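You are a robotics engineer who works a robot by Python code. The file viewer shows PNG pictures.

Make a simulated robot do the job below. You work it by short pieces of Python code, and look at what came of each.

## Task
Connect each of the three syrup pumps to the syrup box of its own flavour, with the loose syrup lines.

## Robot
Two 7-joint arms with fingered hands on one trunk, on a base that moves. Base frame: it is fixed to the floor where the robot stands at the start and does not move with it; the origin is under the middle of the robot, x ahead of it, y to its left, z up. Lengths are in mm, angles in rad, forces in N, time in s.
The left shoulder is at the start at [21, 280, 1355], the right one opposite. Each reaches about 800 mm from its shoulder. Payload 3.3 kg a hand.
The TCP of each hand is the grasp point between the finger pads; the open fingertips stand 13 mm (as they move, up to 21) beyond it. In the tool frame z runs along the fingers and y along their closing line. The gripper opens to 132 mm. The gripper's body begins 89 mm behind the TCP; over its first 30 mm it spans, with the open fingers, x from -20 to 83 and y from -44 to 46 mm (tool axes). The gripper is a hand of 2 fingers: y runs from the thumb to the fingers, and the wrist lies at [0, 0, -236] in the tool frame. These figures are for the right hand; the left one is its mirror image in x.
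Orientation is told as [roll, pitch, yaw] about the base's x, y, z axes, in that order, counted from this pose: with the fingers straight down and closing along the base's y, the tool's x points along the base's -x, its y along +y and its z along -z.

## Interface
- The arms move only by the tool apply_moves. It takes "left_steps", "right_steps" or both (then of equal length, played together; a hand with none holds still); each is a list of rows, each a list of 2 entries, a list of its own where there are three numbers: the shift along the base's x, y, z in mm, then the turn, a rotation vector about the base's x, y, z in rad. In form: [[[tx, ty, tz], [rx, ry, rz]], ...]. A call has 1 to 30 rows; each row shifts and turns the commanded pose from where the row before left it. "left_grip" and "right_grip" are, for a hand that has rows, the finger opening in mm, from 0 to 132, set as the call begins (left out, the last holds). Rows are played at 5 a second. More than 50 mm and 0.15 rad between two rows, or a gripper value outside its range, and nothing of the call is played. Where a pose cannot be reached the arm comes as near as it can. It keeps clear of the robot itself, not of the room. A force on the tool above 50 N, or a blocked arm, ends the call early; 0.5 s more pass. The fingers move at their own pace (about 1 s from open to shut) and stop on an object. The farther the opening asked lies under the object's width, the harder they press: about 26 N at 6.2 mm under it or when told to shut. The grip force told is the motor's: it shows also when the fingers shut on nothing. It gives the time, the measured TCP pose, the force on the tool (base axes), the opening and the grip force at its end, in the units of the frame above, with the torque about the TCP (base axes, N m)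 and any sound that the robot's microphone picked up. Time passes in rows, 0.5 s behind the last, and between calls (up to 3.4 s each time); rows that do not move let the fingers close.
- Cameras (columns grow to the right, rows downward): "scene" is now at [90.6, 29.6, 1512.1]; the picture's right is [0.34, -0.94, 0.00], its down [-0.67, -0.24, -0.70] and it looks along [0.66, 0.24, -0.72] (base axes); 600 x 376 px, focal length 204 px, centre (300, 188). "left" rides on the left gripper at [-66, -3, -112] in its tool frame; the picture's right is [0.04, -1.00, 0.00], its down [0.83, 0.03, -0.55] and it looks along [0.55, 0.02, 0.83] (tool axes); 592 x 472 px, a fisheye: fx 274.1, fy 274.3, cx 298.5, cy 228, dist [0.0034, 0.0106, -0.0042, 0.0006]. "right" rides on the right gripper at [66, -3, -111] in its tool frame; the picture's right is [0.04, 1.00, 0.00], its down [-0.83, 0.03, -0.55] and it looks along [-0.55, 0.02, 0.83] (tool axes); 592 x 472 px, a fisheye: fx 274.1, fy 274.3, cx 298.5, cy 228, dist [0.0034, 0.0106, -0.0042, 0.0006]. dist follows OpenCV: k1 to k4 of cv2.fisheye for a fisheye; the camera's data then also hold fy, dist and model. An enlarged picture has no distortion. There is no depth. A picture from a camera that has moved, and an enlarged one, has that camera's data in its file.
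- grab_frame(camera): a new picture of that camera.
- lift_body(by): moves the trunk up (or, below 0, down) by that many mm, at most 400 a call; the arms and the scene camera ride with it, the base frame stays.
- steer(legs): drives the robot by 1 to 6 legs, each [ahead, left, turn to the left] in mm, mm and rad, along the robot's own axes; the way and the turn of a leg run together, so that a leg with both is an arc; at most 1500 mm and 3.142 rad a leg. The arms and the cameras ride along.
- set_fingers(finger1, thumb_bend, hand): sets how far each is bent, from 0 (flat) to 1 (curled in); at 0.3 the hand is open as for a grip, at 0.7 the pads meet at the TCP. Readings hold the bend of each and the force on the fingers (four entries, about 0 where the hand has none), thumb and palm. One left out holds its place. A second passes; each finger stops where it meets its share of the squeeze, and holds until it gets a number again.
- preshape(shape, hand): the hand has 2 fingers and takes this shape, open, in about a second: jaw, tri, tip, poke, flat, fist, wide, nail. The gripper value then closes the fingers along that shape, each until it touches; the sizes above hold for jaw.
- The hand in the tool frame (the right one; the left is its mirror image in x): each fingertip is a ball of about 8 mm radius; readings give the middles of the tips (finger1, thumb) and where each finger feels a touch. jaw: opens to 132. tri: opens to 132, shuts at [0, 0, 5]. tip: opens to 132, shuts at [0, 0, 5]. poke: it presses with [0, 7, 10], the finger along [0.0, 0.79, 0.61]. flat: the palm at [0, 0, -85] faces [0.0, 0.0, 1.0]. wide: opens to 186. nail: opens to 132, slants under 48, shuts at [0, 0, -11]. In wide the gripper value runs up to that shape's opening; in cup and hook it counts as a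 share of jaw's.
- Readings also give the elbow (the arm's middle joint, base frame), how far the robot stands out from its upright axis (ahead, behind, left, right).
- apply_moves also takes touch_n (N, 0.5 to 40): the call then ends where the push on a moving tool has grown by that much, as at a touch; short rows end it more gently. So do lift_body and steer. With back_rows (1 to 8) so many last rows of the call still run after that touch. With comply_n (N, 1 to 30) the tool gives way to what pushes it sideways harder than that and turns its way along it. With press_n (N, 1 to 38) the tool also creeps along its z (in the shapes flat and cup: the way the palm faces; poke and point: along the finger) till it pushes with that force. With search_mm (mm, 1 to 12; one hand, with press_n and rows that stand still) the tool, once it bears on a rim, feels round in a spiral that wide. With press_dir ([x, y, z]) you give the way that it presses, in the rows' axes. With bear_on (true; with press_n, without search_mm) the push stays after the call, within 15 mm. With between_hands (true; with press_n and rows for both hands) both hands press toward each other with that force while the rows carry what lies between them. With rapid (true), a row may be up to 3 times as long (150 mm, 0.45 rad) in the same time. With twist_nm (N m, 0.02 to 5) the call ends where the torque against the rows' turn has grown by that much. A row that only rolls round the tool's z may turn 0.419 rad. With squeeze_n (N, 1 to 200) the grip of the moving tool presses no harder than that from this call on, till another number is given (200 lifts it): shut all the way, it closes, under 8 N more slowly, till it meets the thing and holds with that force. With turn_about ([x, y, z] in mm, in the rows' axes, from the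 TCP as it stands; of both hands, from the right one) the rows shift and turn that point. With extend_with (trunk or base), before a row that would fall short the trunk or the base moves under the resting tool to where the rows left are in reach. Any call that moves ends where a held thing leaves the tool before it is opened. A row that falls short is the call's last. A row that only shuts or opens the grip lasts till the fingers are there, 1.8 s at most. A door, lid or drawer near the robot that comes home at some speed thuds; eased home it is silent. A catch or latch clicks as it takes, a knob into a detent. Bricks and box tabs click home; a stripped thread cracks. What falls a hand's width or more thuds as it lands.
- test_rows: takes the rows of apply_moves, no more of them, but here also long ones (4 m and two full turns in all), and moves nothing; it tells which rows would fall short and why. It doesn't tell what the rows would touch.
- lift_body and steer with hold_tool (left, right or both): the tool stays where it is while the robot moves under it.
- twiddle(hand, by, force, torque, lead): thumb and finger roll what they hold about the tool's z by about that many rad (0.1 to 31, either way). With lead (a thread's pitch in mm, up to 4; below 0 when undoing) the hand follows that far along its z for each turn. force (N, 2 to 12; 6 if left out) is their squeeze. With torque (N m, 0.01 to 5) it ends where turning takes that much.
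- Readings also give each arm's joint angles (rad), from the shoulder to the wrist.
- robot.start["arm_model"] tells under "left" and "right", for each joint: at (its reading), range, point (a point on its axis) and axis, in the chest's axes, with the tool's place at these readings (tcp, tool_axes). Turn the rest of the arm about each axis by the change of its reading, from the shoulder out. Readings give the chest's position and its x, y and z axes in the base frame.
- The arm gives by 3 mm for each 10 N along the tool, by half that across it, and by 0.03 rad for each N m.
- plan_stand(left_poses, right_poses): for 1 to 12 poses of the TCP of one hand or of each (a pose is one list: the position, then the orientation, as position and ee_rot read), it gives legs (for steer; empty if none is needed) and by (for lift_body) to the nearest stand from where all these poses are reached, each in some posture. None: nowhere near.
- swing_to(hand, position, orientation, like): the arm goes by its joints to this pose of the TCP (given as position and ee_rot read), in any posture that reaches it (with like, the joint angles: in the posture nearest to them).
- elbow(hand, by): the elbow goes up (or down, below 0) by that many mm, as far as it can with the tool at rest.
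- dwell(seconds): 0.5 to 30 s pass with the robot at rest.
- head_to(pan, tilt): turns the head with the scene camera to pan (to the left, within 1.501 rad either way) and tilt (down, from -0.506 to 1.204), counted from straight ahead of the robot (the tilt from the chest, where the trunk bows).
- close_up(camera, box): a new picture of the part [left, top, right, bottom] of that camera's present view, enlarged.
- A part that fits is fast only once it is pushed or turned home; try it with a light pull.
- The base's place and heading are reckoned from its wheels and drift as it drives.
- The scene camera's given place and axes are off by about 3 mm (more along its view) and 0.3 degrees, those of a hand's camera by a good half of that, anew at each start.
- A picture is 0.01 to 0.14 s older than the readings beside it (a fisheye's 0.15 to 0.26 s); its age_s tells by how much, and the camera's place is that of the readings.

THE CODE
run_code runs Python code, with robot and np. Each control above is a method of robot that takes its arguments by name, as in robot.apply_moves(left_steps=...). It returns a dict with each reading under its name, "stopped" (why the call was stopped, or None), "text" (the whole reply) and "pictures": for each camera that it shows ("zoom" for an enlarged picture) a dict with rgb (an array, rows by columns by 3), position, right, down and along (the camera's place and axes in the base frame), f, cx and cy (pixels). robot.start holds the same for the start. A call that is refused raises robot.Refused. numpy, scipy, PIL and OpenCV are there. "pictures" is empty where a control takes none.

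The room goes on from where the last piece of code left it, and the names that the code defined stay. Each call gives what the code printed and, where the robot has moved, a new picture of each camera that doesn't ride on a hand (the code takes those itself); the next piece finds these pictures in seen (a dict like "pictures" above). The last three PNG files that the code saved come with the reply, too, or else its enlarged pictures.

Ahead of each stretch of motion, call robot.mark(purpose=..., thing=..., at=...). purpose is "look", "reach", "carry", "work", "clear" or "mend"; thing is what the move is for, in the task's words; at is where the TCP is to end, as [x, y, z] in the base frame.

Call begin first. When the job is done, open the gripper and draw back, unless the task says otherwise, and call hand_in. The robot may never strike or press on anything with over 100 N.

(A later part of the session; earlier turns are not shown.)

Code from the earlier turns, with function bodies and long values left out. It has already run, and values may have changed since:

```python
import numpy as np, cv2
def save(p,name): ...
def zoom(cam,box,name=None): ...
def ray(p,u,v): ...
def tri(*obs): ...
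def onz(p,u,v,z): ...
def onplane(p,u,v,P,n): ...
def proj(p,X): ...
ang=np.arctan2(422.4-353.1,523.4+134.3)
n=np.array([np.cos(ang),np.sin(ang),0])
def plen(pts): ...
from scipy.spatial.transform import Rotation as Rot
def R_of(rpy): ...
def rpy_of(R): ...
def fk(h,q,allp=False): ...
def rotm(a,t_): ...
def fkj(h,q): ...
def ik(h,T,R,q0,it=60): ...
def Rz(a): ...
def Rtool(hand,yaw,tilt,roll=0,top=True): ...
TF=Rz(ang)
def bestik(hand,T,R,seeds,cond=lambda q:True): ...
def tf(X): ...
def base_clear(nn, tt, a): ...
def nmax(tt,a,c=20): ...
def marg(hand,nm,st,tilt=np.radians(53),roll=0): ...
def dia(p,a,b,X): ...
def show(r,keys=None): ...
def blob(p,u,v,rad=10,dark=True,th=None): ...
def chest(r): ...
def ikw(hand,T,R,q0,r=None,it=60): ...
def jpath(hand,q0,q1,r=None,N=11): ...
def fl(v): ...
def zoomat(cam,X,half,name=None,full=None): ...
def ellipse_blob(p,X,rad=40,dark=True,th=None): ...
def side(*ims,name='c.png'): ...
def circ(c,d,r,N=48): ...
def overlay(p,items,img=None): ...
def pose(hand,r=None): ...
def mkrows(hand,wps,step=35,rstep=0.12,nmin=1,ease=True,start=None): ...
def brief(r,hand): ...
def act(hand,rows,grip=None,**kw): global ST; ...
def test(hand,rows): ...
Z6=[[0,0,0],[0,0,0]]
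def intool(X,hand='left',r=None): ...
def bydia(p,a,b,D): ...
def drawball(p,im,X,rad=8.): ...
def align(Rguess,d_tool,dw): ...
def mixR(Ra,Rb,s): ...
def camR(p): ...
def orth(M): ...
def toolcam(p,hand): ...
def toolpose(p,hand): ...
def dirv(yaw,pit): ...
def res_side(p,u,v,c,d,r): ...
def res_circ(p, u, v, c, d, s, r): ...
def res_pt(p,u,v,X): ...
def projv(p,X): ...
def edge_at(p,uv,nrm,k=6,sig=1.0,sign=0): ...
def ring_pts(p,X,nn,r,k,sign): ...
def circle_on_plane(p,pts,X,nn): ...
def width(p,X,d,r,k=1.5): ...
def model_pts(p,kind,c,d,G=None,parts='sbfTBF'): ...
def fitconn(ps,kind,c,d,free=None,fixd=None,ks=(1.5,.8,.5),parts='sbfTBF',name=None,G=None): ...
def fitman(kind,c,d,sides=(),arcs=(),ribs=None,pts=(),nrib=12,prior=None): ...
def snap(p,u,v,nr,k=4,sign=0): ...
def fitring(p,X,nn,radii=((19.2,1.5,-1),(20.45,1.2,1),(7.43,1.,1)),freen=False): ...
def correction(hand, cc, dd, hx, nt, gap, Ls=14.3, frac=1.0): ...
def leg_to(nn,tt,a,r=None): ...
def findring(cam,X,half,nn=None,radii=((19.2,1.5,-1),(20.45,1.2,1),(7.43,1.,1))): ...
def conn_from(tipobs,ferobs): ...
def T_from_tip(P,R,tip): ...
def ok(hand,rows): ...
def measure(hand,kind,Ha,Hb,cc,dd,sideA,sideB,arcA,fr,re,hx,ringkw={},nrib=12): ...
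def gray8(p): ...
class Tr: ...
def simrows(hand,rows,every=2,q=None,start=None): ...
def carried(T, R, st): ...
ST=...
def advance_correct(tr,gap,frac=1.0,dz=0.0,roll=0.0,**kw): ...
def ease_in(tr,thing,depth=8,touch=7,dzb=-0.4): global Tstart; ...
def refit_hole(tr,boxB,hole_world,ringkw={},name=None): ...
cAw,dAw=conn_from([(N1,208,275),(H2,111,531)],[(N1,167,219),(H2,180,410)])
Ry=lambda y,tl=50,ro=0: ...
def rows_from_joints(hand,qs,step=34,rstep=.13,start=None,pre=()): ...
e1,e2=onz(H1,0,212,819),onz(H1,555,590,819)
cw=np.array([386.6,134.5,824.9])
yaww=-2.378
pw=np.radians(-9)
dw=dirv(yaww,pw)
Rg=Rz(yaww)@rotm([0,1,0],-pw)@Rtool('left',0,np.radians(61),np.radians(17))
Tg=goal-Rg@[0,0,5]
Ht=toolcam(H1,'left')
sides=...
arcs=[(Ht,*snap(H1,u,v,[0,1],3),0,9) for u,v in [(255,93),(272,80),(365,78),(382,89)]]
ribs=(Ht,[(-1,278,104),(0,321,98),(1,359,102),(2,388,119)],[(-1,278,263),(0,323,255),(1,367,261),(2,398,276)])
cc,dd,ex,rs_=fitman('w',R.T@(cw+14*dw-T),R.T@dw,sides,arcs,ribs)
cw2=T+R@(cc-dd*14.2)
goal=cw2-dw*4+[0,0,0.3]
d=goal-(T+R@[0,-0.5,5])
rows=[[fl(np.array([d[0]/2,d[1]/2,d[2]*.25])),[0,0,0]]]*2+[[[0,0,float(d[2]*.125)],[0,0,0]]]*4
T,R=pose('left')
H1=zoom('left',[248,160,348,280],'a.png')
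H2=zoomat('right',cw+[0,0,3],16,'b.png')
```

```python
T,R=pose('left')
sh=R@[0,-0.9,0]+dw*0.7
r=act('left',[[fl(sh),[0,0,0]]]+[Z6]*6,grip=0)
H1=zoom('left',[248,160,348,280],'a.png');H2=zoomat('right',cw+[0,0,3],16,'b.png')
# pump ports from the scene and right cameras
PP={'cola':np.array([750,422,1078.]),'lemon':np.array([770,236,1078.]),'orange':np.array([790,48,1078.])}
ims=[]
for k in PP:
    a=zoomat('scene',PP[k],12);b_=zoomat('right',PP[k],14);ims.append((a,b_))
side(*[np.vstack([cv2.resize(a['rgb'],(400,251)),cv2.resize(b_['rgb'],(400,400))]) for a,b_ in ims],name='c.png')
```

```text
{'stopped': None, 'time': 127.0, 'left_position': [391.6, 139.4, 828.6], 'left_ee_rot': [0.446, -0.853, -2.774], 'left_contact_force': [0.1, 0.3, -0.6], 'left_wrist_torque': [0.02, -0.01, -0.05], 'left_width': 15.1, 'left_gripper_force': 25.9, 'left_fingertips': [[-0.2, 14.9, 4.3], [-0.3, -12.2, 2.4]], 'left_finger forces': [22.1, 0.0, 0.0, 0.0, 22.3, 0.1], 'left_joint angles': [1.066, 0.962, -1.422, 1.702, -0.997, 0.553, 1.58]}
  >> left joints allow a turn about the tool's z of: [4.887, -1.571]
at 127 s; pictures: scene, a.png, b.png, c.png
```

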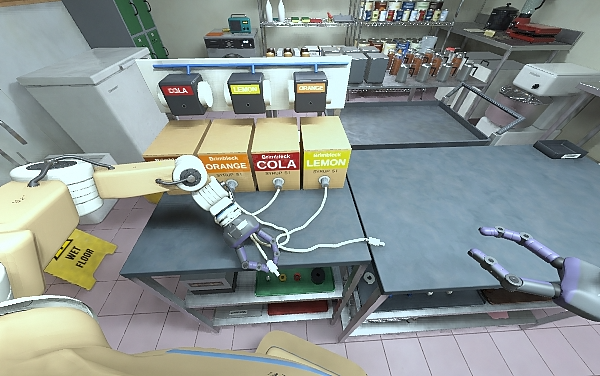

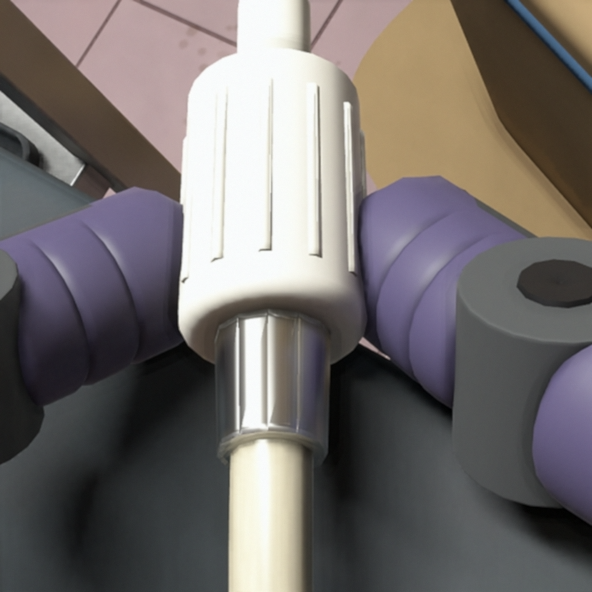

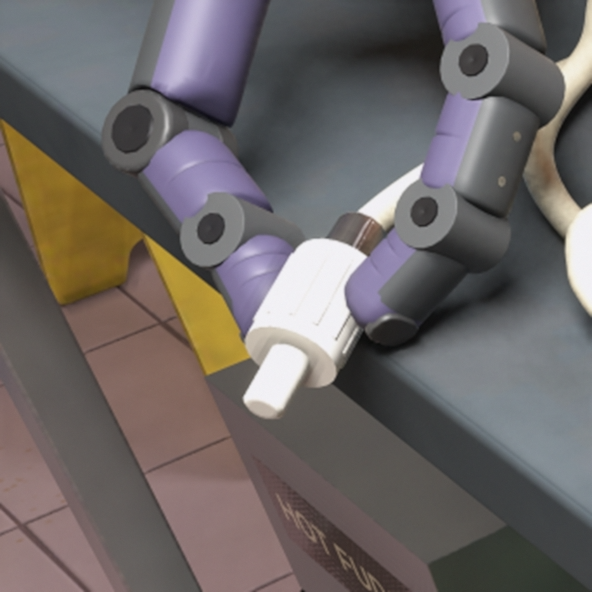

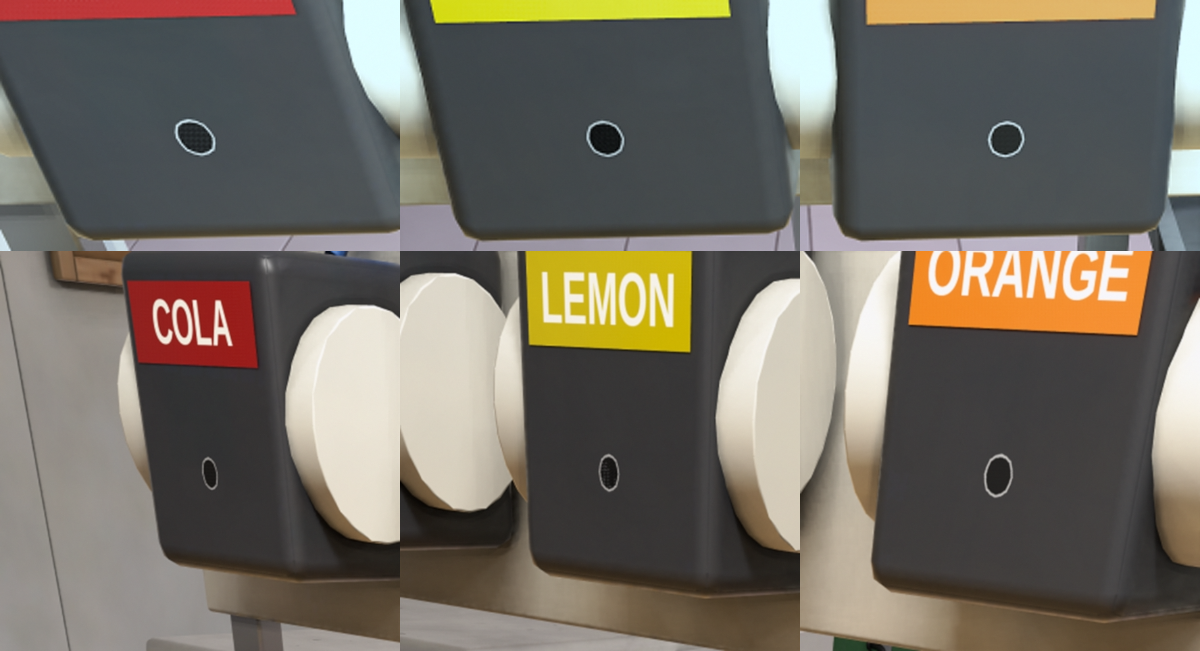

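```python
for k,(a,b_),uv in zip(PP,ims,[((195,137),(210,473)),((605-400,139),(609-400,472)),((1006-800,139),(998-800,475))]):
    X,e=tri((a,uv[0][0]*1.5,uv[0][1]*1.498),(b_,uv[1][0]*1.48,(uv[1][1]-251)*1.48));print(k,X,e,tf(X));PP[k]=X
    Xa=onplane(a,uv[0][0]*1.5,uv[0][1]*1.498,X,n);sc=a['f']/np.linalg.norm(Xa-a['position'])
    print([circle_on_plane(a,ring_pts(a,Xa,n,r_,kk*sc,sg),Xa,n)[1:] for r_,kk,sg in [(4.4,1.2,1),(5.2,1.2,-1)]])
T,R=pose('left')
Ht=toolcam(H1,'left');c_tool=bydia(Ht,(182,205),(362,205),18.6);d_tool=R.T@dw;print(c_tool,d_tool)
R1_=Rtool('left',yaww,np.radians(60),np.radians(12))
wps=[(T+[-8,-2,12],mixR(R,R1_,.3)),(TF@[318,145,848],R1_)]
rows=mkrows('left',wps,step=18,rstep=.08)
robot.mark(purpose='carry',thing='white plug of the cola line, to the cola pump',at=fl(PP['cola']-n*22))
if ok('left',rows): r=act('left',rows+[Z6])
H2=zoom('right',[125,110,235,205],'a.png');N1=zoom('scene',[170,185,350,300],'b.png')
```

```text
cola [ 753.84  426.83 1073.76] [0.7, 0.7] [ 794.42  345.49 1073.76]
[(np.float64(4.464390144486394), np.float64(0.045722591616470964)), (np.float64(5.238691278668345), np.float64(0.052772038336084126))]
lemon [ 772.1   235.77 1073.96] [0.5, 0.5] [ 792.56  153.57 1073.96]
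[(np.float64(4.4516098526926875), np.float64(0.04351622369142483)), (np.float64(5.230311207694368), np.float64(0.04421991715312279))]
orange [ 790.11   46.05 1074.31] [0.1, 0.1] [ 790.59  -37.   1074.31]
[(np.float64(4.432746951317514), np.float64(0.04217003687663423)), (np.float64(5.203183256004996), np.float64(0.03954639419573347))]
[-2.31  2.69  9.19] [-0.48  0.    0.88]
8 rows: every row is in reach
left fingertips at the last pose, as now bent (base frame): [[308.0, 164.0, 849.0], [290.0, 183.0, 844.0]]
{'stopped': None, 'time': 129.5, 'left_position': [300.3, 177.7, 848.2], 'left_ee_rot': [0.4, -1.011, -2.724], 'left_contact_force': [-0.3, 0.2, 0.3], 'left_wrist_torque': [0.0, 0.05, -0.01], 'left_width': 15.0, 'left_gripper_force': 26.0, 'left_fingertips': [[-0.2, 14.9, 4.3], [-0.3, -12.2, 2.4]], 'left_finger forces': [23.0, 0.1, 0.0, 0.0, 22.9, 0.0], 'left_joint angles': [0.876, 1.196, -1.374, 2.007, -0.892, 0.585, 1.674]}
  >> left joints allow a turn about the tool's z of: [4.712, -1.222]
at 129 s; pictures: scene, a.png, b.png
```

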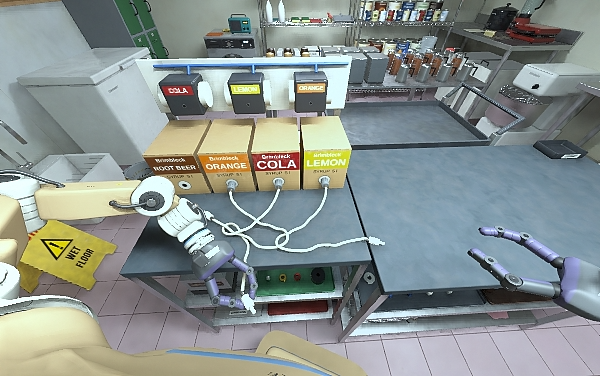

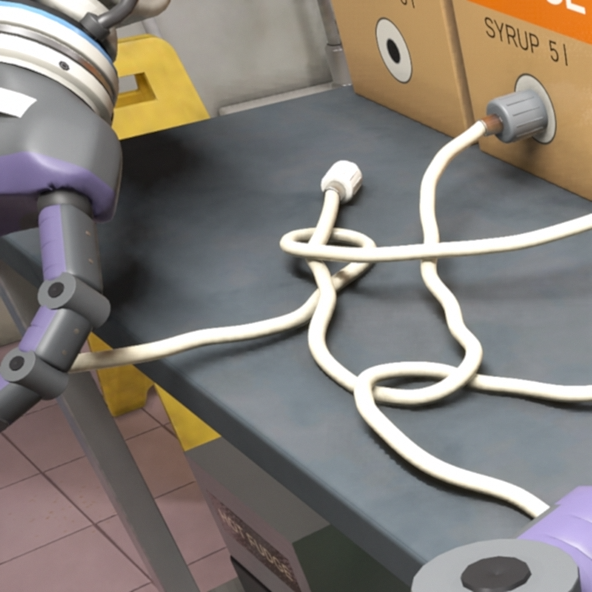

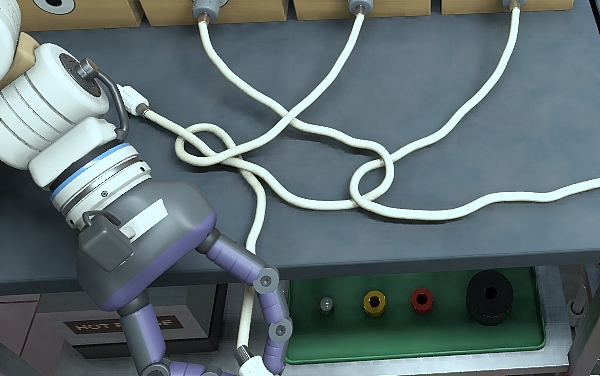

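```python
N1=zoom('scene',[198,205,268,255],'a.png')
H2=zoom('right',[160,125,205,170],'b.png')
```

```text
at 129 s; pictures: a.png, b.png
```

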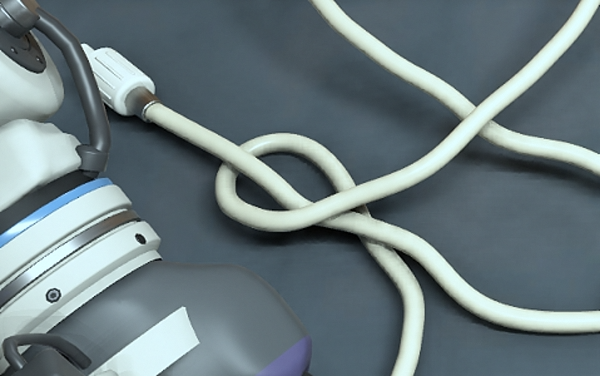

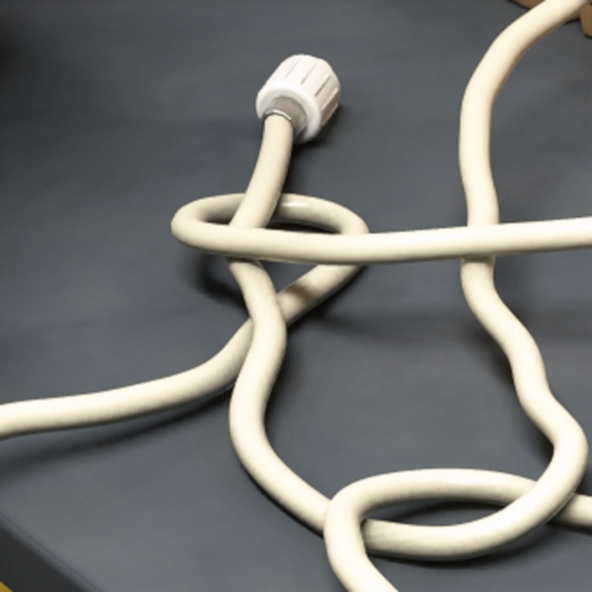

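```python
T,R=pose('left')
print([tf(onz(N1,u,v,832)).round() for u,v in [(125,85),(240,160),(305,210),(365,228),(285,140),(220,195),(410,300)]])
for yw,ro in [(-2.38,-45),(-2.6,-45),(-2.6,-70),(-2.8,-30)]:
    R2=Rtool('left',yw,np.radians(60),np.radians(ro));T2=TF@[300,255,875]
    rows=mkrows('left',[(T2,R2)],step=14,rstep=.11)
    print(yw,ro);simrows('left',rows,every=99);ok('left',rows)
```

```text
[array([559., 287., 832.]), array([520., 232., 832.]), array([495., 203., 832.]), array([486., 179., 832.]), array([528., 216., 832.]), array([504., 237., 832.]), array([455., 158., 832.])]
-2.38 -45
0 [299. 182. 849.] [ 0.89  1.19 -1.38  1.98 -0.93  0.61  1.68] err 0.0 wr [434. 338. 966.] el [ 344.  525. 1102.]
11 [272. 285. 875.] [ 1.33  1.   -1.91  1.66 -1.47  0.96  1.95] err 2.4 wr [478. 365. 958.] el [ 398.  478. 1128.]
12 rows: every row is in reach
left fingertips at the last pose, as now bent (base frame): [[275.0, 276.0, 863.0], [263.0, 290.0, 882.0]]
-2.6 -45
0 [299. 182. 849.] [ 0.9   1.18 -1.38  1.98 -0.94  0.61  1.68] err 0.0 wr [435. 336. 967.] el [ 345.  524. 1102.]
11 [272. 285. 875.] [ 1.47  0.79 -2.13  1.62 -1.47  1.    1.84] err 0.8 wr [490. 319. 958.] el [ 431.  425. 1141.]
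12 rows: every row is in reach
left fingertips at the last pose, as now bent (base frame): [[273.0, 275.0, 863.0], [264.0, 292.0, 882.0]]
-2.6 -70
0 [299. 181. 849.] [ 0.9   1.18 -1.38  1.98 -0.94  0.6   1.69] err 0.0 wr [435. 335. 967.] el [ 345.  523. 1101.]
15 [272. 285. 875.] [ 1.48  0.38 -2.57  1.35 -1.47  1.4   1.82] err 22.5 wr [506. 284. 917.] el [ 454.  317. 1127.]
16 rows: every row is in reach
left fingertips at the last pose, as now bent (base frame): [[270.0, 280.0, 860.0], [266.0, 288.0, 886.0]]
-2.8 -30
0 [299. 183. 849.] [ 0.9   1.18 -1.38  1.98 -0.95  0.61  1.67] err 0.0 wr [436. 336. 967.] el [ 346.  523. 1102.]
10 [272. 285. 875.] [ 1.5   0.79 -2.07  1.72 -1.47  0.9   1.65] err 1.0 wr [484. 298. 977.] el [ 433.  424. 1148.]
11 rows: every row is in reach
left fingertips at the last pose, as now bent (base frame): [[272.0, 272.0, 866.0], [265.0, 294.0, 880.0]]
at 129 s; pictures: scene
```

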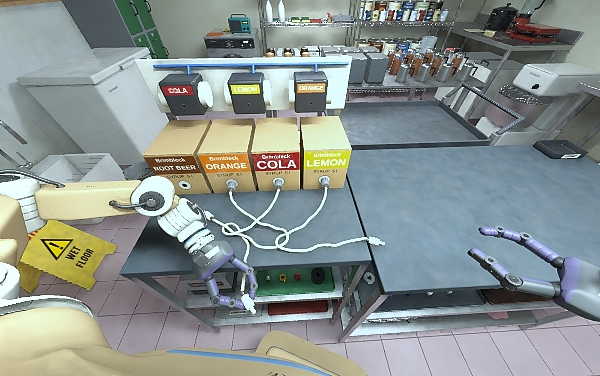

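```python
R2=Rtool('left',-2.5,np.radians(60),np.radians(-45));T2=TF@[300,255,878]
rows=mkrows('left',[(T2,R2)],step=14,rstep=.11)
robot.mark(purpose='work',thing='cola line, drawing out its loop',at=fl(T2))
if ok('left',rows): r=act('left',rows+[Z6],touch_n=3)
H2=zoom('right',[115,105,225,200],'a.png');N1=zoom('scene',[150,185,330,300],'b.png')
```

```text
12 rows: every row is in reach
left fingertips at the last pose, as now bent (base frame): [[274.0, 275.0, 866.0], [264.0, 291.0, 885.0]]
{'stopped': None, 'time': 134.6, 'left_position': [271.5, 285.3, 879.4], 'left_ee_rot': [-1.098, -0.659, -1.622], 'left_contact_force': [0.5, 0.5, -1.3], 'left_wrist_torque': [-0.01, -0.02, 0.02], 'left_width': 15.0, 'left_gripper_force': 25.6, 'left_fingertips': [[-0.2, 14.9, 4.3], [-0.3, -12.2, 2.4]], 'left_finger forces': [23.0, 0.0, 0.1, 0.1, 22.3, 0.0], 'left_joint angles': [1.421, 0.906, -2.009, 1.677, -1.473, 0.969, 1.927]}
  >> left joints allow a turn about the tool's z of: [5.061, -1.047]
at 135 s; pictures: scene, a.png, b.png
```

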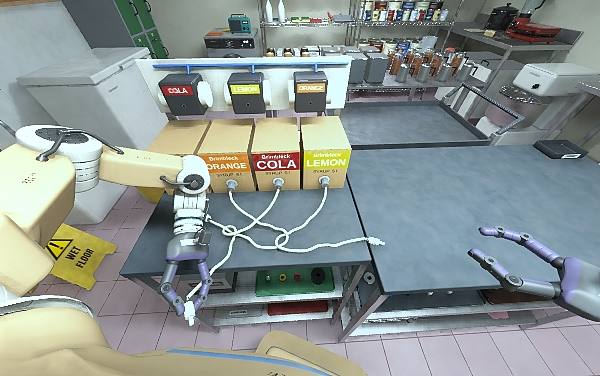

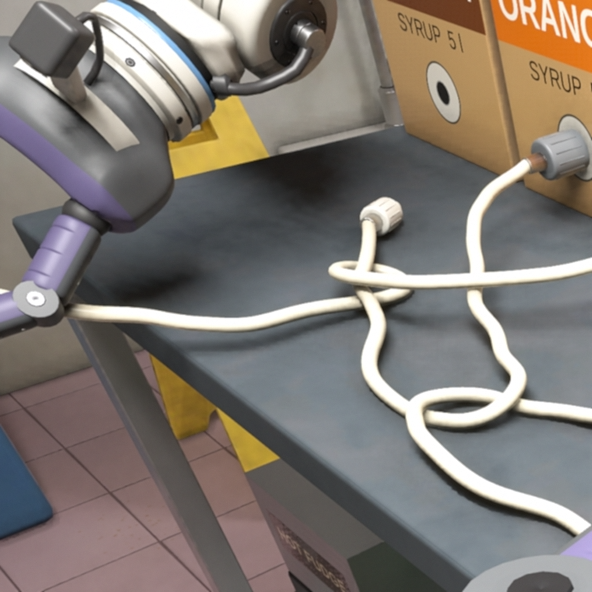

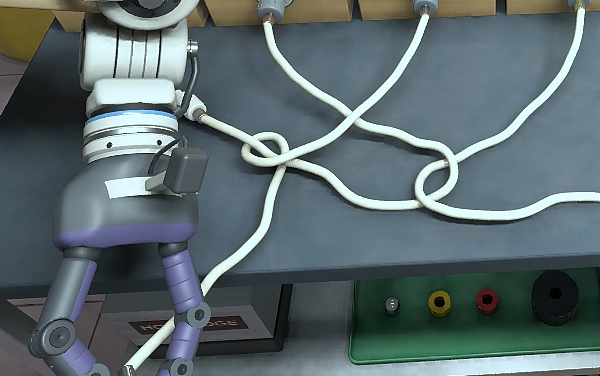

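```python
T,R=pose('left')
T2=TF@[268,281,874]
rows=mkrows('left',[(T2,Rtool('left',-2.5,np.radians(57),np.radians(-45)))],step=6,rstep=.05)
if ok('left',rows): r=act('left',rows+[Z6]*2,touch_n=3)
H2=zoom('right',[150,115,215,175],'a.png');N1=zoom('scene',[190,200,280,270],'b.png')
```

```text
9 rows: every row is in reach
left fingertips at the last pose, as now bent (base frame): [[240.0, 297.0, 861.0], [229.0, 313.0, 880.0]]
{'stopped': None, 'time': 137.1, 'left_position': [237.6, 306.8, 872.4], 'left_ee_rot': [-1.071, -0.631, -1.667], 'left_contact_force': [1.2, 0.0, -0.6], 'left_wrist_torque': [0.02, -0.03, 0.0], 'left_width': 15.0, 'left_gripper_force': 26.3, 'left_fingertips': [[0.6, 14.2, 5.1], [-0.3, -12.2, 2.4]], 'left_finger forces': [23.1, 0.0, 0.1, 0.0, 22.3, 0.0], 'left_joint angles': [1.503, 0.993, -2.168, 1.869, -1.293, 0.89, 2.058]}
  >> left joints allow a turn about the tool's z of: [5.061, -0.873]
at 138 s; pictures: scene, a.png, b.png
```

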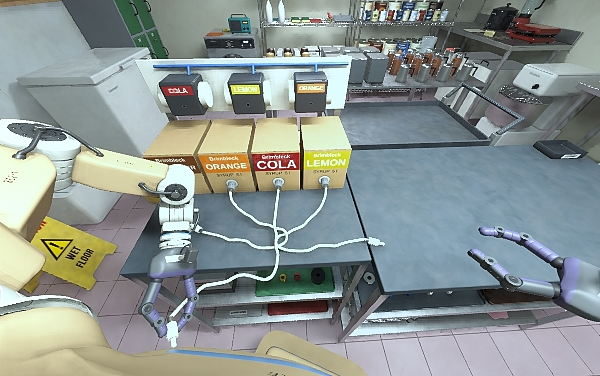

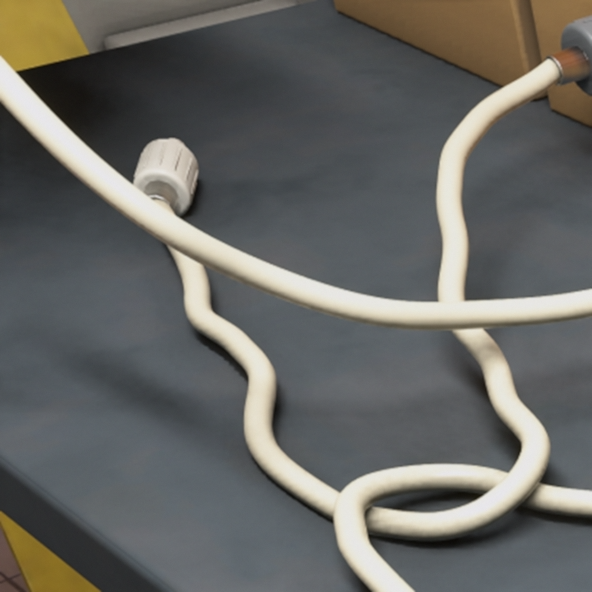

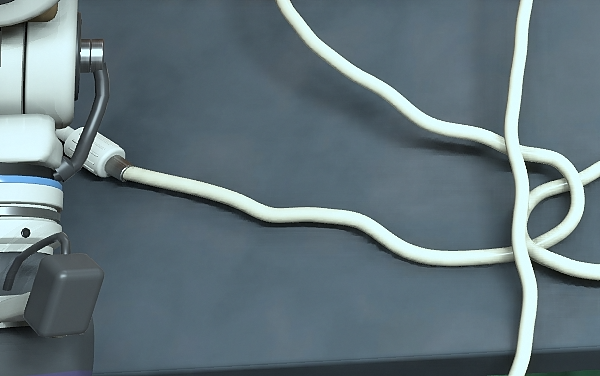

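```python
T,R=pose('left')
def Wp(nn,tt,z,yaw,tl,ro=0): return (TF@[nn,tt,z],Rtool('left',yaw+ang,np.radians(tl),np.radians(ro)))
PPc=PP['cola']+[-2,0,3]
Rf=Rtool('left',ang,np.radians(52),np.radians(0));Tf=PPc-n*(29+26)-Rf@c_tool;print(tf(Tf))
def cont(hand,rows,q=None,start=None,every=2,it=10):
    C,A=chest(ST);q=np.array(ST[hand+'_joint angles'] if q is None else q,float);T,R=start or pose(hand);out=[]
    for i,(dt,dr) in enumerate(rows):
        T=T+dt;R=Rot.from_rotvec(dr).as_matrix()@R
        q,e,m,el=ik(hand,A.T@(T-C),A.T@R,q,it);out.append(q)
        if i%every==0 or i==len(rows)-1: print(i,tf(T).round(),q,'err %.1f m %.2f'%(e,m),'wr',tf(A@fkj(hand,q)[2][5]+C).round(),'el',tf(A@el+C).round())
    return out
wps=[Wp(335,325,915,-3.05,35,-22),Wp(430,395,965,-3.9,22,-3),Wp(540,415,1025,-4.7,22,4),Wp(650,385,1070,-5.55,36,3),(Tf,Rf)]
rows=mkrows('left',wps,step=30,rstep=.135)
qs=cont('left',rows);print();simrows('left',rows,every=4);good=ok('left',rows)
```

```text
[ 728.76  343.   1080.59]
0 [273. 283. 875.] [ 1.54  0.97 -2.19  1.87 -1.31  0.88  2.01] err 0.0 m 0.15 wr [487. 299. 973.] el [ 454.  427. 1159.]
2 [291. 295. 888.] [ 1.7   0.94 -2.23  1.96 -1.37  0.81  1.9 ] err 0.0 m 0.10 wr [ 492.  280. 1013.] el [ 460.  418. 1187.]
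4 [313. 310. 902.] [ 1.87  0.92 -2.27  2.08 -1.4   0.72  1.8 ] err 0.0 m 0.06 wr [ 488.  267. 1055.] el [ 459.  416. 1219.]
6 [335. 325. 915.] [ 2.04  0.93 -2.31  2.21 -1.43  0.63  1.68] err 0.0 m 0.04 wr [ 477.  265. 1095.] el [ 451.  421. 1250.]
8 [359. 345. 928.] [ 2.18  0.92 -2.4   2.23 -1.46  0.6   1.39] err 0.0 m 0.00 wr [ 479.  273. 1119.] el [ 442.  424. 1273.]
10 [384. 367. 941.] [ 2.36  0.93 -2.53  2.25 -1.47  0.55  1.08] err 0.4 m 0.00 wr [ 480.  290. 1143.] el [ 425.  434. 1298.]
12 [411. 386. 955.] [ 2.52  0.98 -2.57  2.25 -1.47  0.49  0.74] err 38.5 m 0.00 wr [ 484.  302. 1175.] el [ 404.  454. 1311.]
14 [441. 399. 971.] [ 2.63  0.99 -2.57  2.19 -1.47  0.46  0.37] err 75.1 m 0.00 wr [ 495.  307. 1206.] el [ 391.  461. 1321.]
16 [477. 409. 992.] [ 2.64  0.91 -2.57  2.05 -1.47  0.45 -0.01] err 95.7 m 0.00 wr [ 517.  302. 1232.] el [ 391.  446. 1338.]
18 [ 515.  415. 1013.] [ 2.64  0.84 -2.57  1.9  -1.47  0.44 -0.4 ] err 106.7 m 0.00 wr [ 540.  298. 1256.] el [ 393.  430. 1351.]
20 [ 551.  414. 1030.] [ 2.62  0.78 -2.57  1.8  -1.47  0.4  -0.7 ] err 97.3 m 0.00 wr [ 556.  292. 1268.] el [ 398.  414. 1359.]
22 [ 585.  406. 1046.] [ 2.6   0.73 -2.57  1.79 -1.47  0.29 -0.89] err 72.6 m 0.00 wr [ 557.  281. 1270.] el [ 400.  402. 1364.]
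24 [ 618.  396. 1061.] [ 2.6   0.72 -2.57  1.8  -1.47  0.16 -1.08] err 42.5 m 0.00 wr [ 556.  277. 1269.] el [ 401.  398. 1365.]
26 [ 649.  385. 1070.] [ 2.6   0.75 -2.57  1.82 -1.47  0.02 -1.28] err 6.1 m 0.00 wr [ 553.  283. 1262.] el [ 401.  406. 1360.]
28 [ 677.  373. 1075.] [ 2.65  0.87 -2.56  1.9  -1.38 -0.17 -1.47] err 0.0 m 0.00 wr [ 542.  298. 1254.] el [ 392.  436. 1347.]
30 [ 704.  359. 1079.] [ 2.67  1.04 -2.52  1.95 -1.26 -0.35 -1.78] err 0.0 m 0.05 wr [ 538.  318. 1242.] el [ 383.  473. 1316.]
32 [ 725.  345. 1081.] [ 2.62  1.23 -2.42  1.95 -1.13 -0.44 -2.16] err 0.0 m 0.15 wr [ 541.  339. 1229.] el [ 374.  504. 1274.]
33 [ 729.  343. 1081.] [ 2.58  1.27 -2.36  1.94 -1.11 -0.45 -2.24] err 0.0 m 0.21 wr [ 542.  343. 1226.] el [ 373.  509. 1263.]

0 [242. 310. 875.] [ 1.53  0.98 -2.18  1.87 -1.32  0.88  2.01] err 0.0 wr [453. 348. 973.] el [ 406.  473. 1158.]
4 [279. 341. 902.] [ 1.81  0.95 -2.18  2.08 -1.47  0.71  1.79] err 0.8 wr [ 457.  317. 1055.] el [ 412.  466. 1209.]
8 [321. 380. 928.] [ 2.17  0.92 -2.39  2.23 -1.47  0.6   1.39] err 3.0 wr [ 448.  321. 1119.] el [ 395.  469. 1272.]
12 [369. 427. 955.] [ 2.52  0.98 -2.57  2.25 -1.47  0.49  0.74] err 38.5 wr [ 450.  351. 1175.] el [ 354.  493. 1311.]
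16 [432. 457. 992.] [ 2.64  0.91 -2.57  2.05 -1.47  0.45 -0.01] err 95.7 wr [ 483.  354. 1232.] el [ 342.  484. 1338.]
20 [ 505.  469. 1030.] [ 2.62  0.78 -2.57  1.8  -1.47  0.4  -0.7 ] err 97.3 wr [ 522.  349. 1268.] el [ 352.  453. 1359.]
24 [ 573.  459. 1061.] [ 2.6   0.72 -2.57  1.8  -1.47  0.16 -1.08] err 42.5 wr [ 524.  334. 1269.] el [ 357.  438. 1365.]
28 [ 635.  442. 1075.] [ 2.65  0.87 -2.57  1.91 -1.37 -0.17 -1.47] err 0.1 wr [ 508.  353. 1254.] el [ 344.  474. 1348.]
32 [ 685.  420. 1081.] [ 2.72  1.18 -2.57  1.95 -1.06 -0.41 -2.13] err 0.0 wr [ 503.  394. 1229.] el [ 316.  537. 1288.]
33 [ 689.  417. 1081.] [ 2.72  1.21 -2.57  1.95 -1.02 -0.42 -2.2 ] err 0.0 wr [ 504.  398. 1226.] el [ 314.  541. 1281.]
Traceback (most recent call last):
  File "code104", line 15, in <module>
    qs=cont('left',rows);print();simrows('left',rows,every=4);good=ok('left',rows)
                                                                   ~~^^^^^^^^^^^^^
  File "code58", line 12, in ok
    t_=test(hand,rows);return 'every row is in reach' in t_['text']
  File "code26", line 29, in test
    r=robot.test_rows(**{hand+'_steps':rows});print(len(rows),'rows:',r['text']);return r
Refused: the rows must be a list of 1 to 30 entries
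at 138 s; pictures: none, as the robot has not moved
```

```python
C,A=chest(ST)
def tryik(nn,tt,z,yaw,tl,lift,seeds,ro=0):
    Tt,Rt=Wp(nn,tt,z-lift,yaw,tl,ro);best=None
    for s in seeds:
        r_=ik('left',A.T@(Tt-C),A.T@Rt,s,30)
        k=r_[2] if r_[1]<2 else -r_[1]/100
        if best is None or k>best[0]: best=(k,r_[0])
    return best
for lift in (150,280):
  print('lift',lift)
  for nn,tt,z,yaw,j7 in [(340,330,1020,-3.3,1.4),(400,380,1030,-3.9,.7),(460,400,1040,-4.4,0),(520,410,1050,-4.9,-.6),(600,395,1060,-5.4,-1.2),(680,370,1070,-5.9,-1.7)]:
    seeds=[[2.0,.9,-2.3,2.1,-1.3,.4,j7],[1.2,1.2,-1.6,1.8,-1,0,j7]]
    out=[(tl,tryik(nn,tt,z,yaw,tl,lift,seeds)) for tl in (10,20,30,40)]
    print(yaw,[(tl,round(b[0],2)) for tl,b in out],out[1][1][1])
  print('final',[(tl,tryik(771,345,1078,-6.28,tl,lift,[[2.0,.9,-2.3,1.5,-1.1,-.4,-2.2]])) for tl in (30,50)])
```

```text
lift 150
-3.3 [(10, np.float64(-0.59)), (20, np.float64(0.04)), (30, np.float64(0.1)), (40, np.float64(0.13))] [ 2.06  1.3  -2.26  2.47 -1.39  0.23  1.35]
-3.9 [(10, np.float64(-0.33)), (20, np.float64(0.01)), (30, np.float64(0.05)), (40, np.float64(0.0))] [ 2.24  1.16 -2.49  2.3  -1.46  0.19  0.63]
-4.4 [(10, np.float64(-0.27)), (20, np.float64(0.0)), (30, np.float64(0.0)), (40, np.float64(0.0))] [ 2.3   1.07 -2.56  2.19 -1.45  0.09  0.08]
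-4.9 [(10, np.float64(-0.06)), (20, np.float64(0.01)), (30, np.float64(0.0)), (40, np.float64(-0.18))] [ 2.32  1.09 -2.54  2.09 -1.46 -0.05 -0.5 ]
-5.4 [(10, np.float64(0.08)), (20, np.float64(0.07)), (30, np.float64(0.07)), (40, np.float64(0.0))] [ 2.22  1.1  -2.38  1.87 -1.39 -0.14 -1.18]
-5.9 [(10, np.float64(0.21)), (20, np.float64(0.22)), (30, np.float64(0.23)), (40, np.float64(0.23))] [ 2.08  1.07 -2.21  1.56 -1.24 -0.1  -1.91]
final [(30, (np.float64(0.48521121410565815), array([ 1.9 ,  1.03, -2.06,  1.29, -0.98, -0.11, -2.47]))), (50, (np.float64(0.47606850880155616), array([ 1.78,  1.26, -2.04,  1.69, -0.59, -0.57, -2.53])))]
lift 280
-3.3 [(10, np.float64(0.24)), (20, np.float64(0.38)), (30, np.float64(0.34)), (40, np.float64(0.31))] [ 1.42  1.16 -2.16  2.12 -1.09 -0.12  1.12]
-3.9 [(10, np.float64(0.32)), (20, np.float64(0.25)), (30, np.float64(0.21)), (40, np.float64(0.15))] [ 1.56  1.1  -2.26  1.99 -1.22 -0.13  0.51]
-4.4 [(10, np.float64(0.29)), (20, np.float64(0.21)), (30, np.float64(0.17)), (40, np.float64(0.1))] [ 1.64  1.05 -2.29  1.91 -1.26 -0.21 -0.  ]
-4.9 [(10, np.float64(0.31)), (20, np.float64(0.22)), (30, np.float64(0.16)), (40, np.float64(0.08))] [ 1.66  1.08 -2.26  1.85 -1.24 -0.34 -0.58]
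-5.4 [(10, np.float64(0.38)), (20, np.float64(0.34)), (30, np.float64(0.27)), (40, np.float64(0.17))] [ 1.64  1.08 -2.16  1.68 -1.12 -0.37 -1.26]
-5.9 [(10, np.float64(0.44)), (20, np.float64(0.48)), (30, np.float64(0.49)), (40, np.float64(0.63))] [ 1.61  1.04 -2.09  1.42 -0.94 -0.24 -1.97]
final [(30, (np.float64(0.4963967543789156), array([ 1.53,  0.95, -2.07,  1.14, -0.63, -0.14, -2.48]))), (50, (np.float64(0.4186824282554622), array([ 1.4 ,  1.08, -2.15,  1.43, -0.11, -0.56, -2.57])))]
at 138 s; pictures: none, as the robot has not moved
```

```python
robot.mark(purpose='carry',thing='white plug of the cola line, to the cola pump',at=fl(PPc-n*19))
rows=mkrows('left',[Wp(348,318,893,-3.05,44,-18)],step=25,rstep=.11)
if ok('left',rows):
    r=act('left',rows)
    r=robot.lift_body(by=135);ST=r;brief(r,'left')
    if r['stopped'] is None:
        r=robot.lift_body(by=125,hold_tool='left');ST=r;brief(r,'left');print(r['chest position'],r['right_position'])
    H1=zoom('left',[248,160,348,280],'a.png');G2=robot.grab_frame(camera='right')['pictures']['right'];save(G2,'b.png')
```

```text
9 rows: every row is in reach
left fingertips at the last pose, as now bent (base frame): [[312.0, 340.0, 886.0], [308.0, 364.0, 895.0]]
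{'stopped': None, 'time': 139.8, 'left_position': [312.3, 352.5, 892.9], 'left_ee_rot': [-0.426, -0.725, -2.657], 'left_contact_force': [0.6, -1.3, -0.9], 'left_wrist_torque': [0.0, -0.03, -0.01], 'left_width': 14.8, 'left_gripper_force': 26.4, 'left_fingertips': [[0.6, 14.2, 5.1], [-0.3, -12.2, 2.4]], 'left_finger forces': [22.7, 0.1, 0.1, 0.1, 22.3, 0.0], 'left_joint angles': [1.918, 0.892, -2.367, 1.955, -1.398, 0.728, 1.44]}
  >> left joints allow a turn about the tool's z of: [4.363, -1.571]
{'stopped': None, 'time': 142.0, 'left_position': [311.8, 351.7, 1028.1], 'left_ee_rot': [-0.429, -0.727, -2.655], 'left_contact_force': [0.2, -1.2, -0.7], 'left_wrist_torque': [-0.02, -0.04, 0.0], 'left_width': 14.8, 'left_gripper_force': 26.3, 'left_fingertips': [[0.6, 14.2, 5.1], [-0.3, -12.2, 2.4]], 'left_finger forces': [22.6, 0.1, 0.0, 0.0, 21.9, 0.0], 'left_joint angles': [1.848, 0.901, -2.288, 1.929, -1.461, 0.719, 1.422]}
{'stopped': None, 'time': 144.5, 'left_position': [311.7, 352.0, 1027.7], 'left_ee_rot': [-0.429, -0.727, -2.655], 'left_contact_force': [0.7, -0.5, -1.0], 'left_wrist_torque': [0.01, -0.02, 0.02], 'left_width': 14.2, 'left_gripper_force': 11.9, 'left_fingertips': [[0.4, 14.5, 4.2], [-0.4, -12.5, 4.1]], 'left_finger forces': [10.8, 0.0, 0.0, 0.0, 10.3, 0.1], 'left_joint angles': [1.484, 0.735, -2.361, 1.595, -1.201, 0.602, 1.332]}
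[64.9, 48.5, 1442.0] [368.5, -271.6, 1273.9]
at 144 s; pictures: scene, a.png, b.png
```

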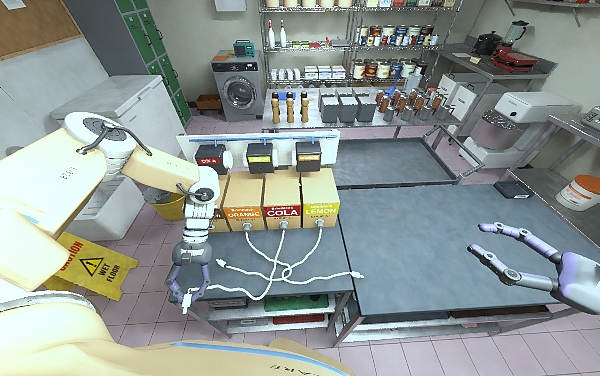

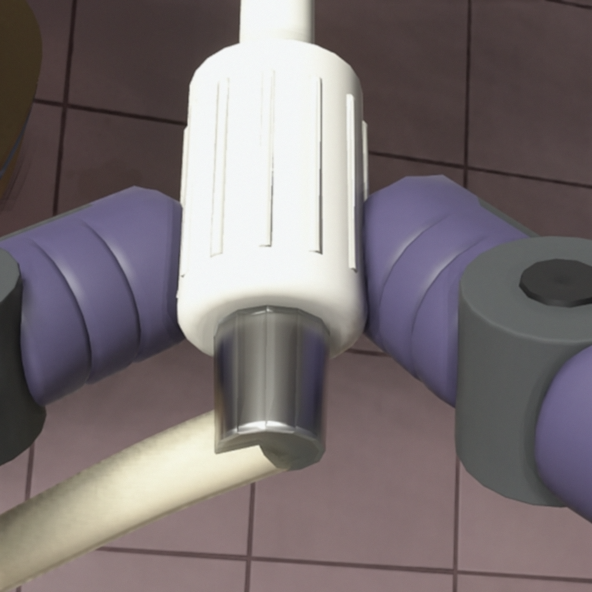

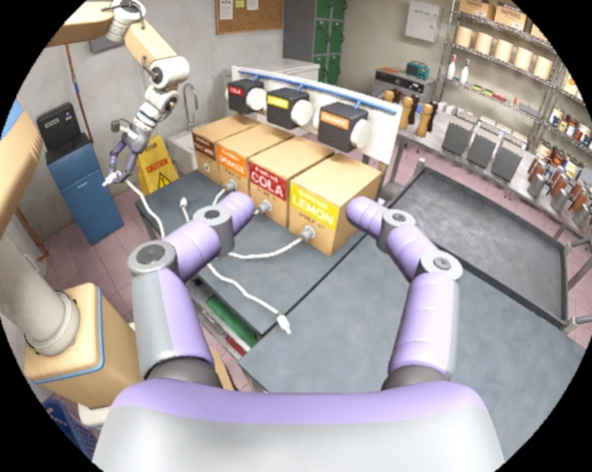

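```python
T,R=pose('left')
Rf=Rtool('left',ang,np.radians(55),np.radians(0));Tf=PPc-n*(29+28)-Rf@c_tool
wps=[Wp(425,385,1038,-3.9,38,-4),Wp(535,410,1055,-4.8,36,0),Wp(650,380,1072,-5.65,44,0),(Tf,Rf)]
rows=mkrows('left',wps,step=30,rstep=.138)
qs=cont('left',rows,every=3);print();simrows('left',rows,every=4);good=ok('left',rows)
```

```text
0 [ 351.  323. 1028.] [ 1.49  0.71 -2.38  1.57 -1.21  0.61  1.26] err 0.0 m 0.19 wr [ 518.  278. 1190.] el [ 474.  363. 1404.]
3 [ 381.  356. 1032.] [ 1.56  0.65 -2.47  1.58 -1.24  0.51  0.92] err 0.0 m 0.09 wr [ 523.  275. 1202.] el [ 479.  348. 1419.]
6 [ 418.  381. 1037.] [ 1.64  0.65 -2.53  1.65 -1.25  0.34  0.6 ] err 0.0 m 0.03 wr [ 522.  275. 1220.] el [ 480.  347. 1437.]
9 [ 461.  399. 1043.] [ 1.68  0.61 -2.57  1.68 -1.27  0.18  0.29] err 0.0 m 0.00 wr [ 522.  268. 1230.] el [ 482.  337. 1446.]
12 [ 511.  410. 1051.] [ 1.71  0.63 -2.57  1.7  -1.29 -0.03 -0.04] err 0.0 m 0.00 wr [ 523.  269. 1241.] el [ 481.  342. 1455.]
15 [ 562.  406. 1059.] [ 1.73  0.63 -2.57  1.74 -1.28 -0.27 -0.33] err 0.0 m 0.00 wr [ 518.  267. 1246.] el [ 480.  344. 1460.]
18 [ 616.  391. 1067.] [ 1.74  0.67 -2.56  1.77 -1.22 -0.54 -0.67] err 0.0 m 0.01 wr [ 515.  270. 1244.] el [ 478.  354. 1460.]
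21 [ 666.  374. 1074.] [ 1.75  0.83 -2.55  1.79 -0.93 -0.83 -1.25] err 0.0 m 0.02 wr [ 516.  293. 1238.] el [ 465.  397. 1457.]
24 [ 712.  351. 1079.] [ 1.68  1.08 -2.57  1.76 -0.11 -0.88 -2.3 ] err 0.1 m 0.00 wr [ 525.  329. 1222.] el [ 431.  462. 1437.]
26 [ 727.  343. 1080.] [ 1.61  1.12 -2.53  1.7   0.11 -0.78 -2.57] err 0.0 m 0.03 wr [ 533.  343. 1216.] el [ 423.  471. 1426.]

0 [ 315.  358. 1028.] [ 1.49  0.71 -2.38  1.57 -1.21  0.61  1.26] err 0.0 wr [ 486.  331. 1190.] el [ 433.  410. 1404.]
4 [ 352.  405. 1033.] [ 1.6   0.63 -2.53  1.6  -1.22  0.47  0.82] err 0.0 wr [ 492.  328. 1208.] el [ 442.  392. 1427.]
8 [ 401.  438. 1041.] [ 1.67  0.62 -2.57  1.67 -1.25  0.24  0.4 ] err 0.7 wr [ 491.  323. 1227.] el [ 443.  388. 1445.]
12 [ 465.  461. 1051.] [ 1.71  0.63 -2.57  1.7  -1.29 -0.03 -0.04] err 0.5 wr [ 492.  322. 1241.] el [ 443.  390. 1455.]
16 [ 535.  460. 1062.] [ 1.73  0.64 -2.57  1.75 -1.27 -0.36 -0.43] err 0.4 wr [ 486.  319. 1245.] el [ 442.  393. 1460.]
20 [ 607.  446. 1072.] [ 1.75  0.75 -2.57  1.78 -1.06 -0.71 -1.02] err 0.4 wr [ 485.  335. 1242.] el [ 431.  423. 1461.]
24 [ 671.  424. 1079.] [ 1.68  1.08 -2.57  1.76 -0.11 -0.88 -2.3 ] err 1.0 wr [ 488.  382. 1222.] el [ 380.  504. 1437.]
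26 [ 687.  417. 1080.] [ 1.63  1.11 -2.57  1.7   0.12 -0.78 -2.55] err 0.1 wr [ 494.  397. 1216.] el [ 374.  511. 1429.]
27 rows: every row is in reach
left fingertips at the last pose, as now bent (base frame): [[689.0, 433.0, 1079.0], [692.0, 405.0, 1079.0]]
at 144 s; pictures: scene
```

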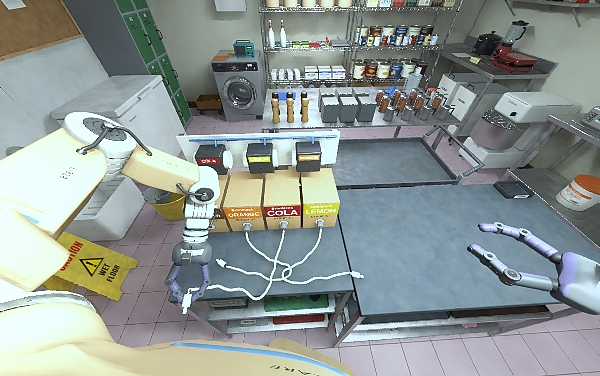

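```python
r=act('left',rows+[Z6])
H1=zoom('left',[248,160,348,280],'a.png');H3=zoom('left',[258,95,338,195],'b.png');H2=zoom('right',[140,50,340,250],'c.png')
```

```text
{'stopped': None, 'time': 150.3, 'left_position': [686.0, 418.8, 1081.3], 'left_ee_rot': [0.012, -0.958, 0.095], 'left_contact_force': [-0.2, 0.1, 0.4], 'left_wrist_torque': [0.02, -0.01, 0.0], 'left_width': 14.3, 'left_gripper_force': 26.1, 'left_fingertips': [[0.5, 12.4, 3.9], [0.4, -10.6, 3.4]], 'left_finger forces': [20.4, 0.1, 0.1, 0.1, 19.6, 0.0], 'left_joint angles': [1.66, 1.119, -2.581, 1.721, 0.108, -0.785, -2.555]}
  >> left joints allow a turn about the tool's z of: [0.349, -5.934]
at 150 s; pictures: scene, a.png, b.png, c.png
```

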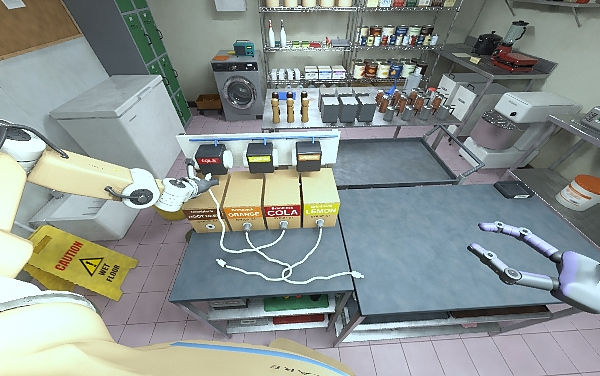

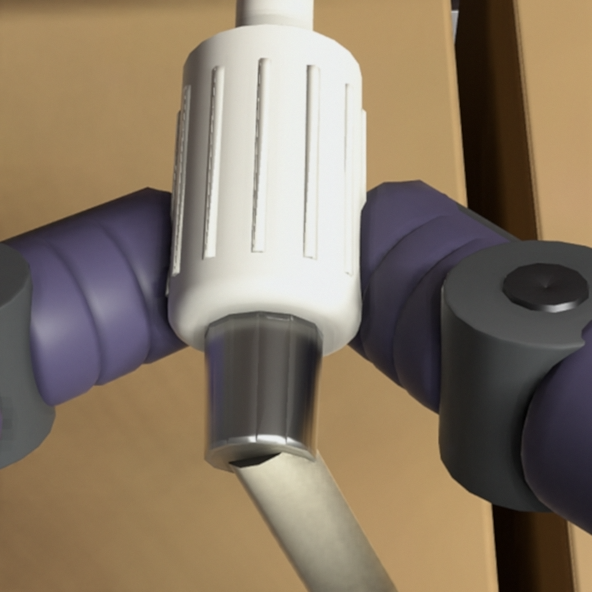

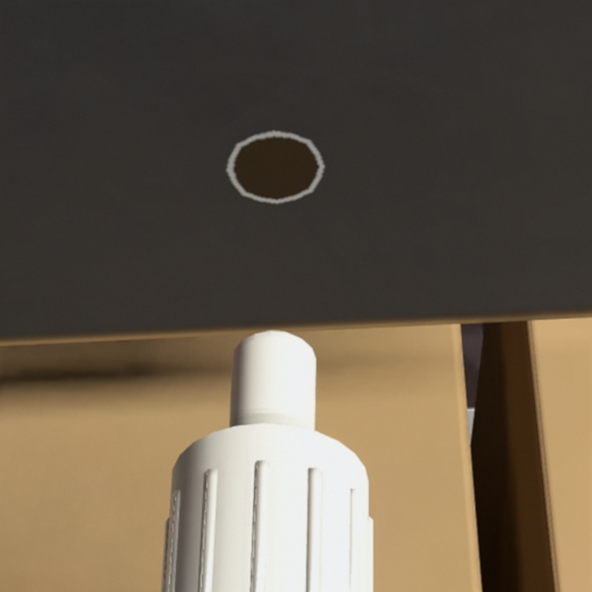

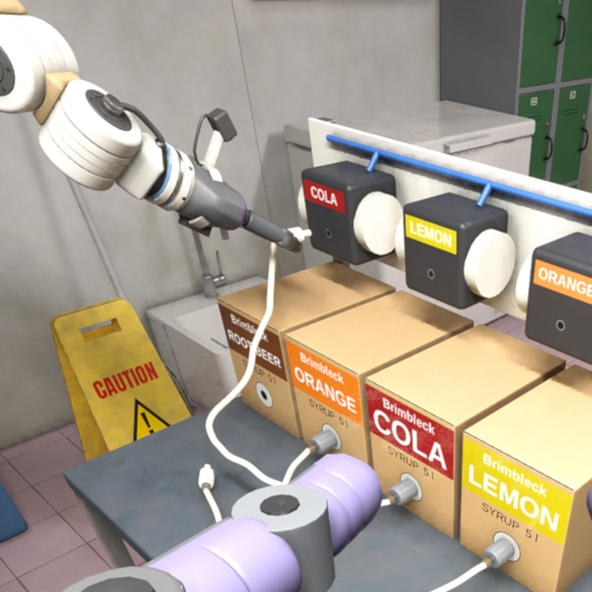

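```python
H1=zoom('left',[248,150,348,270],'a.png');H3=zoom('left',[258,100,338,180],'b.png');H2=zoomat('right',PPc-n*22,13,'c.png')
```

```text
at 150 s; pictures: a.png, b.png, c.png
```

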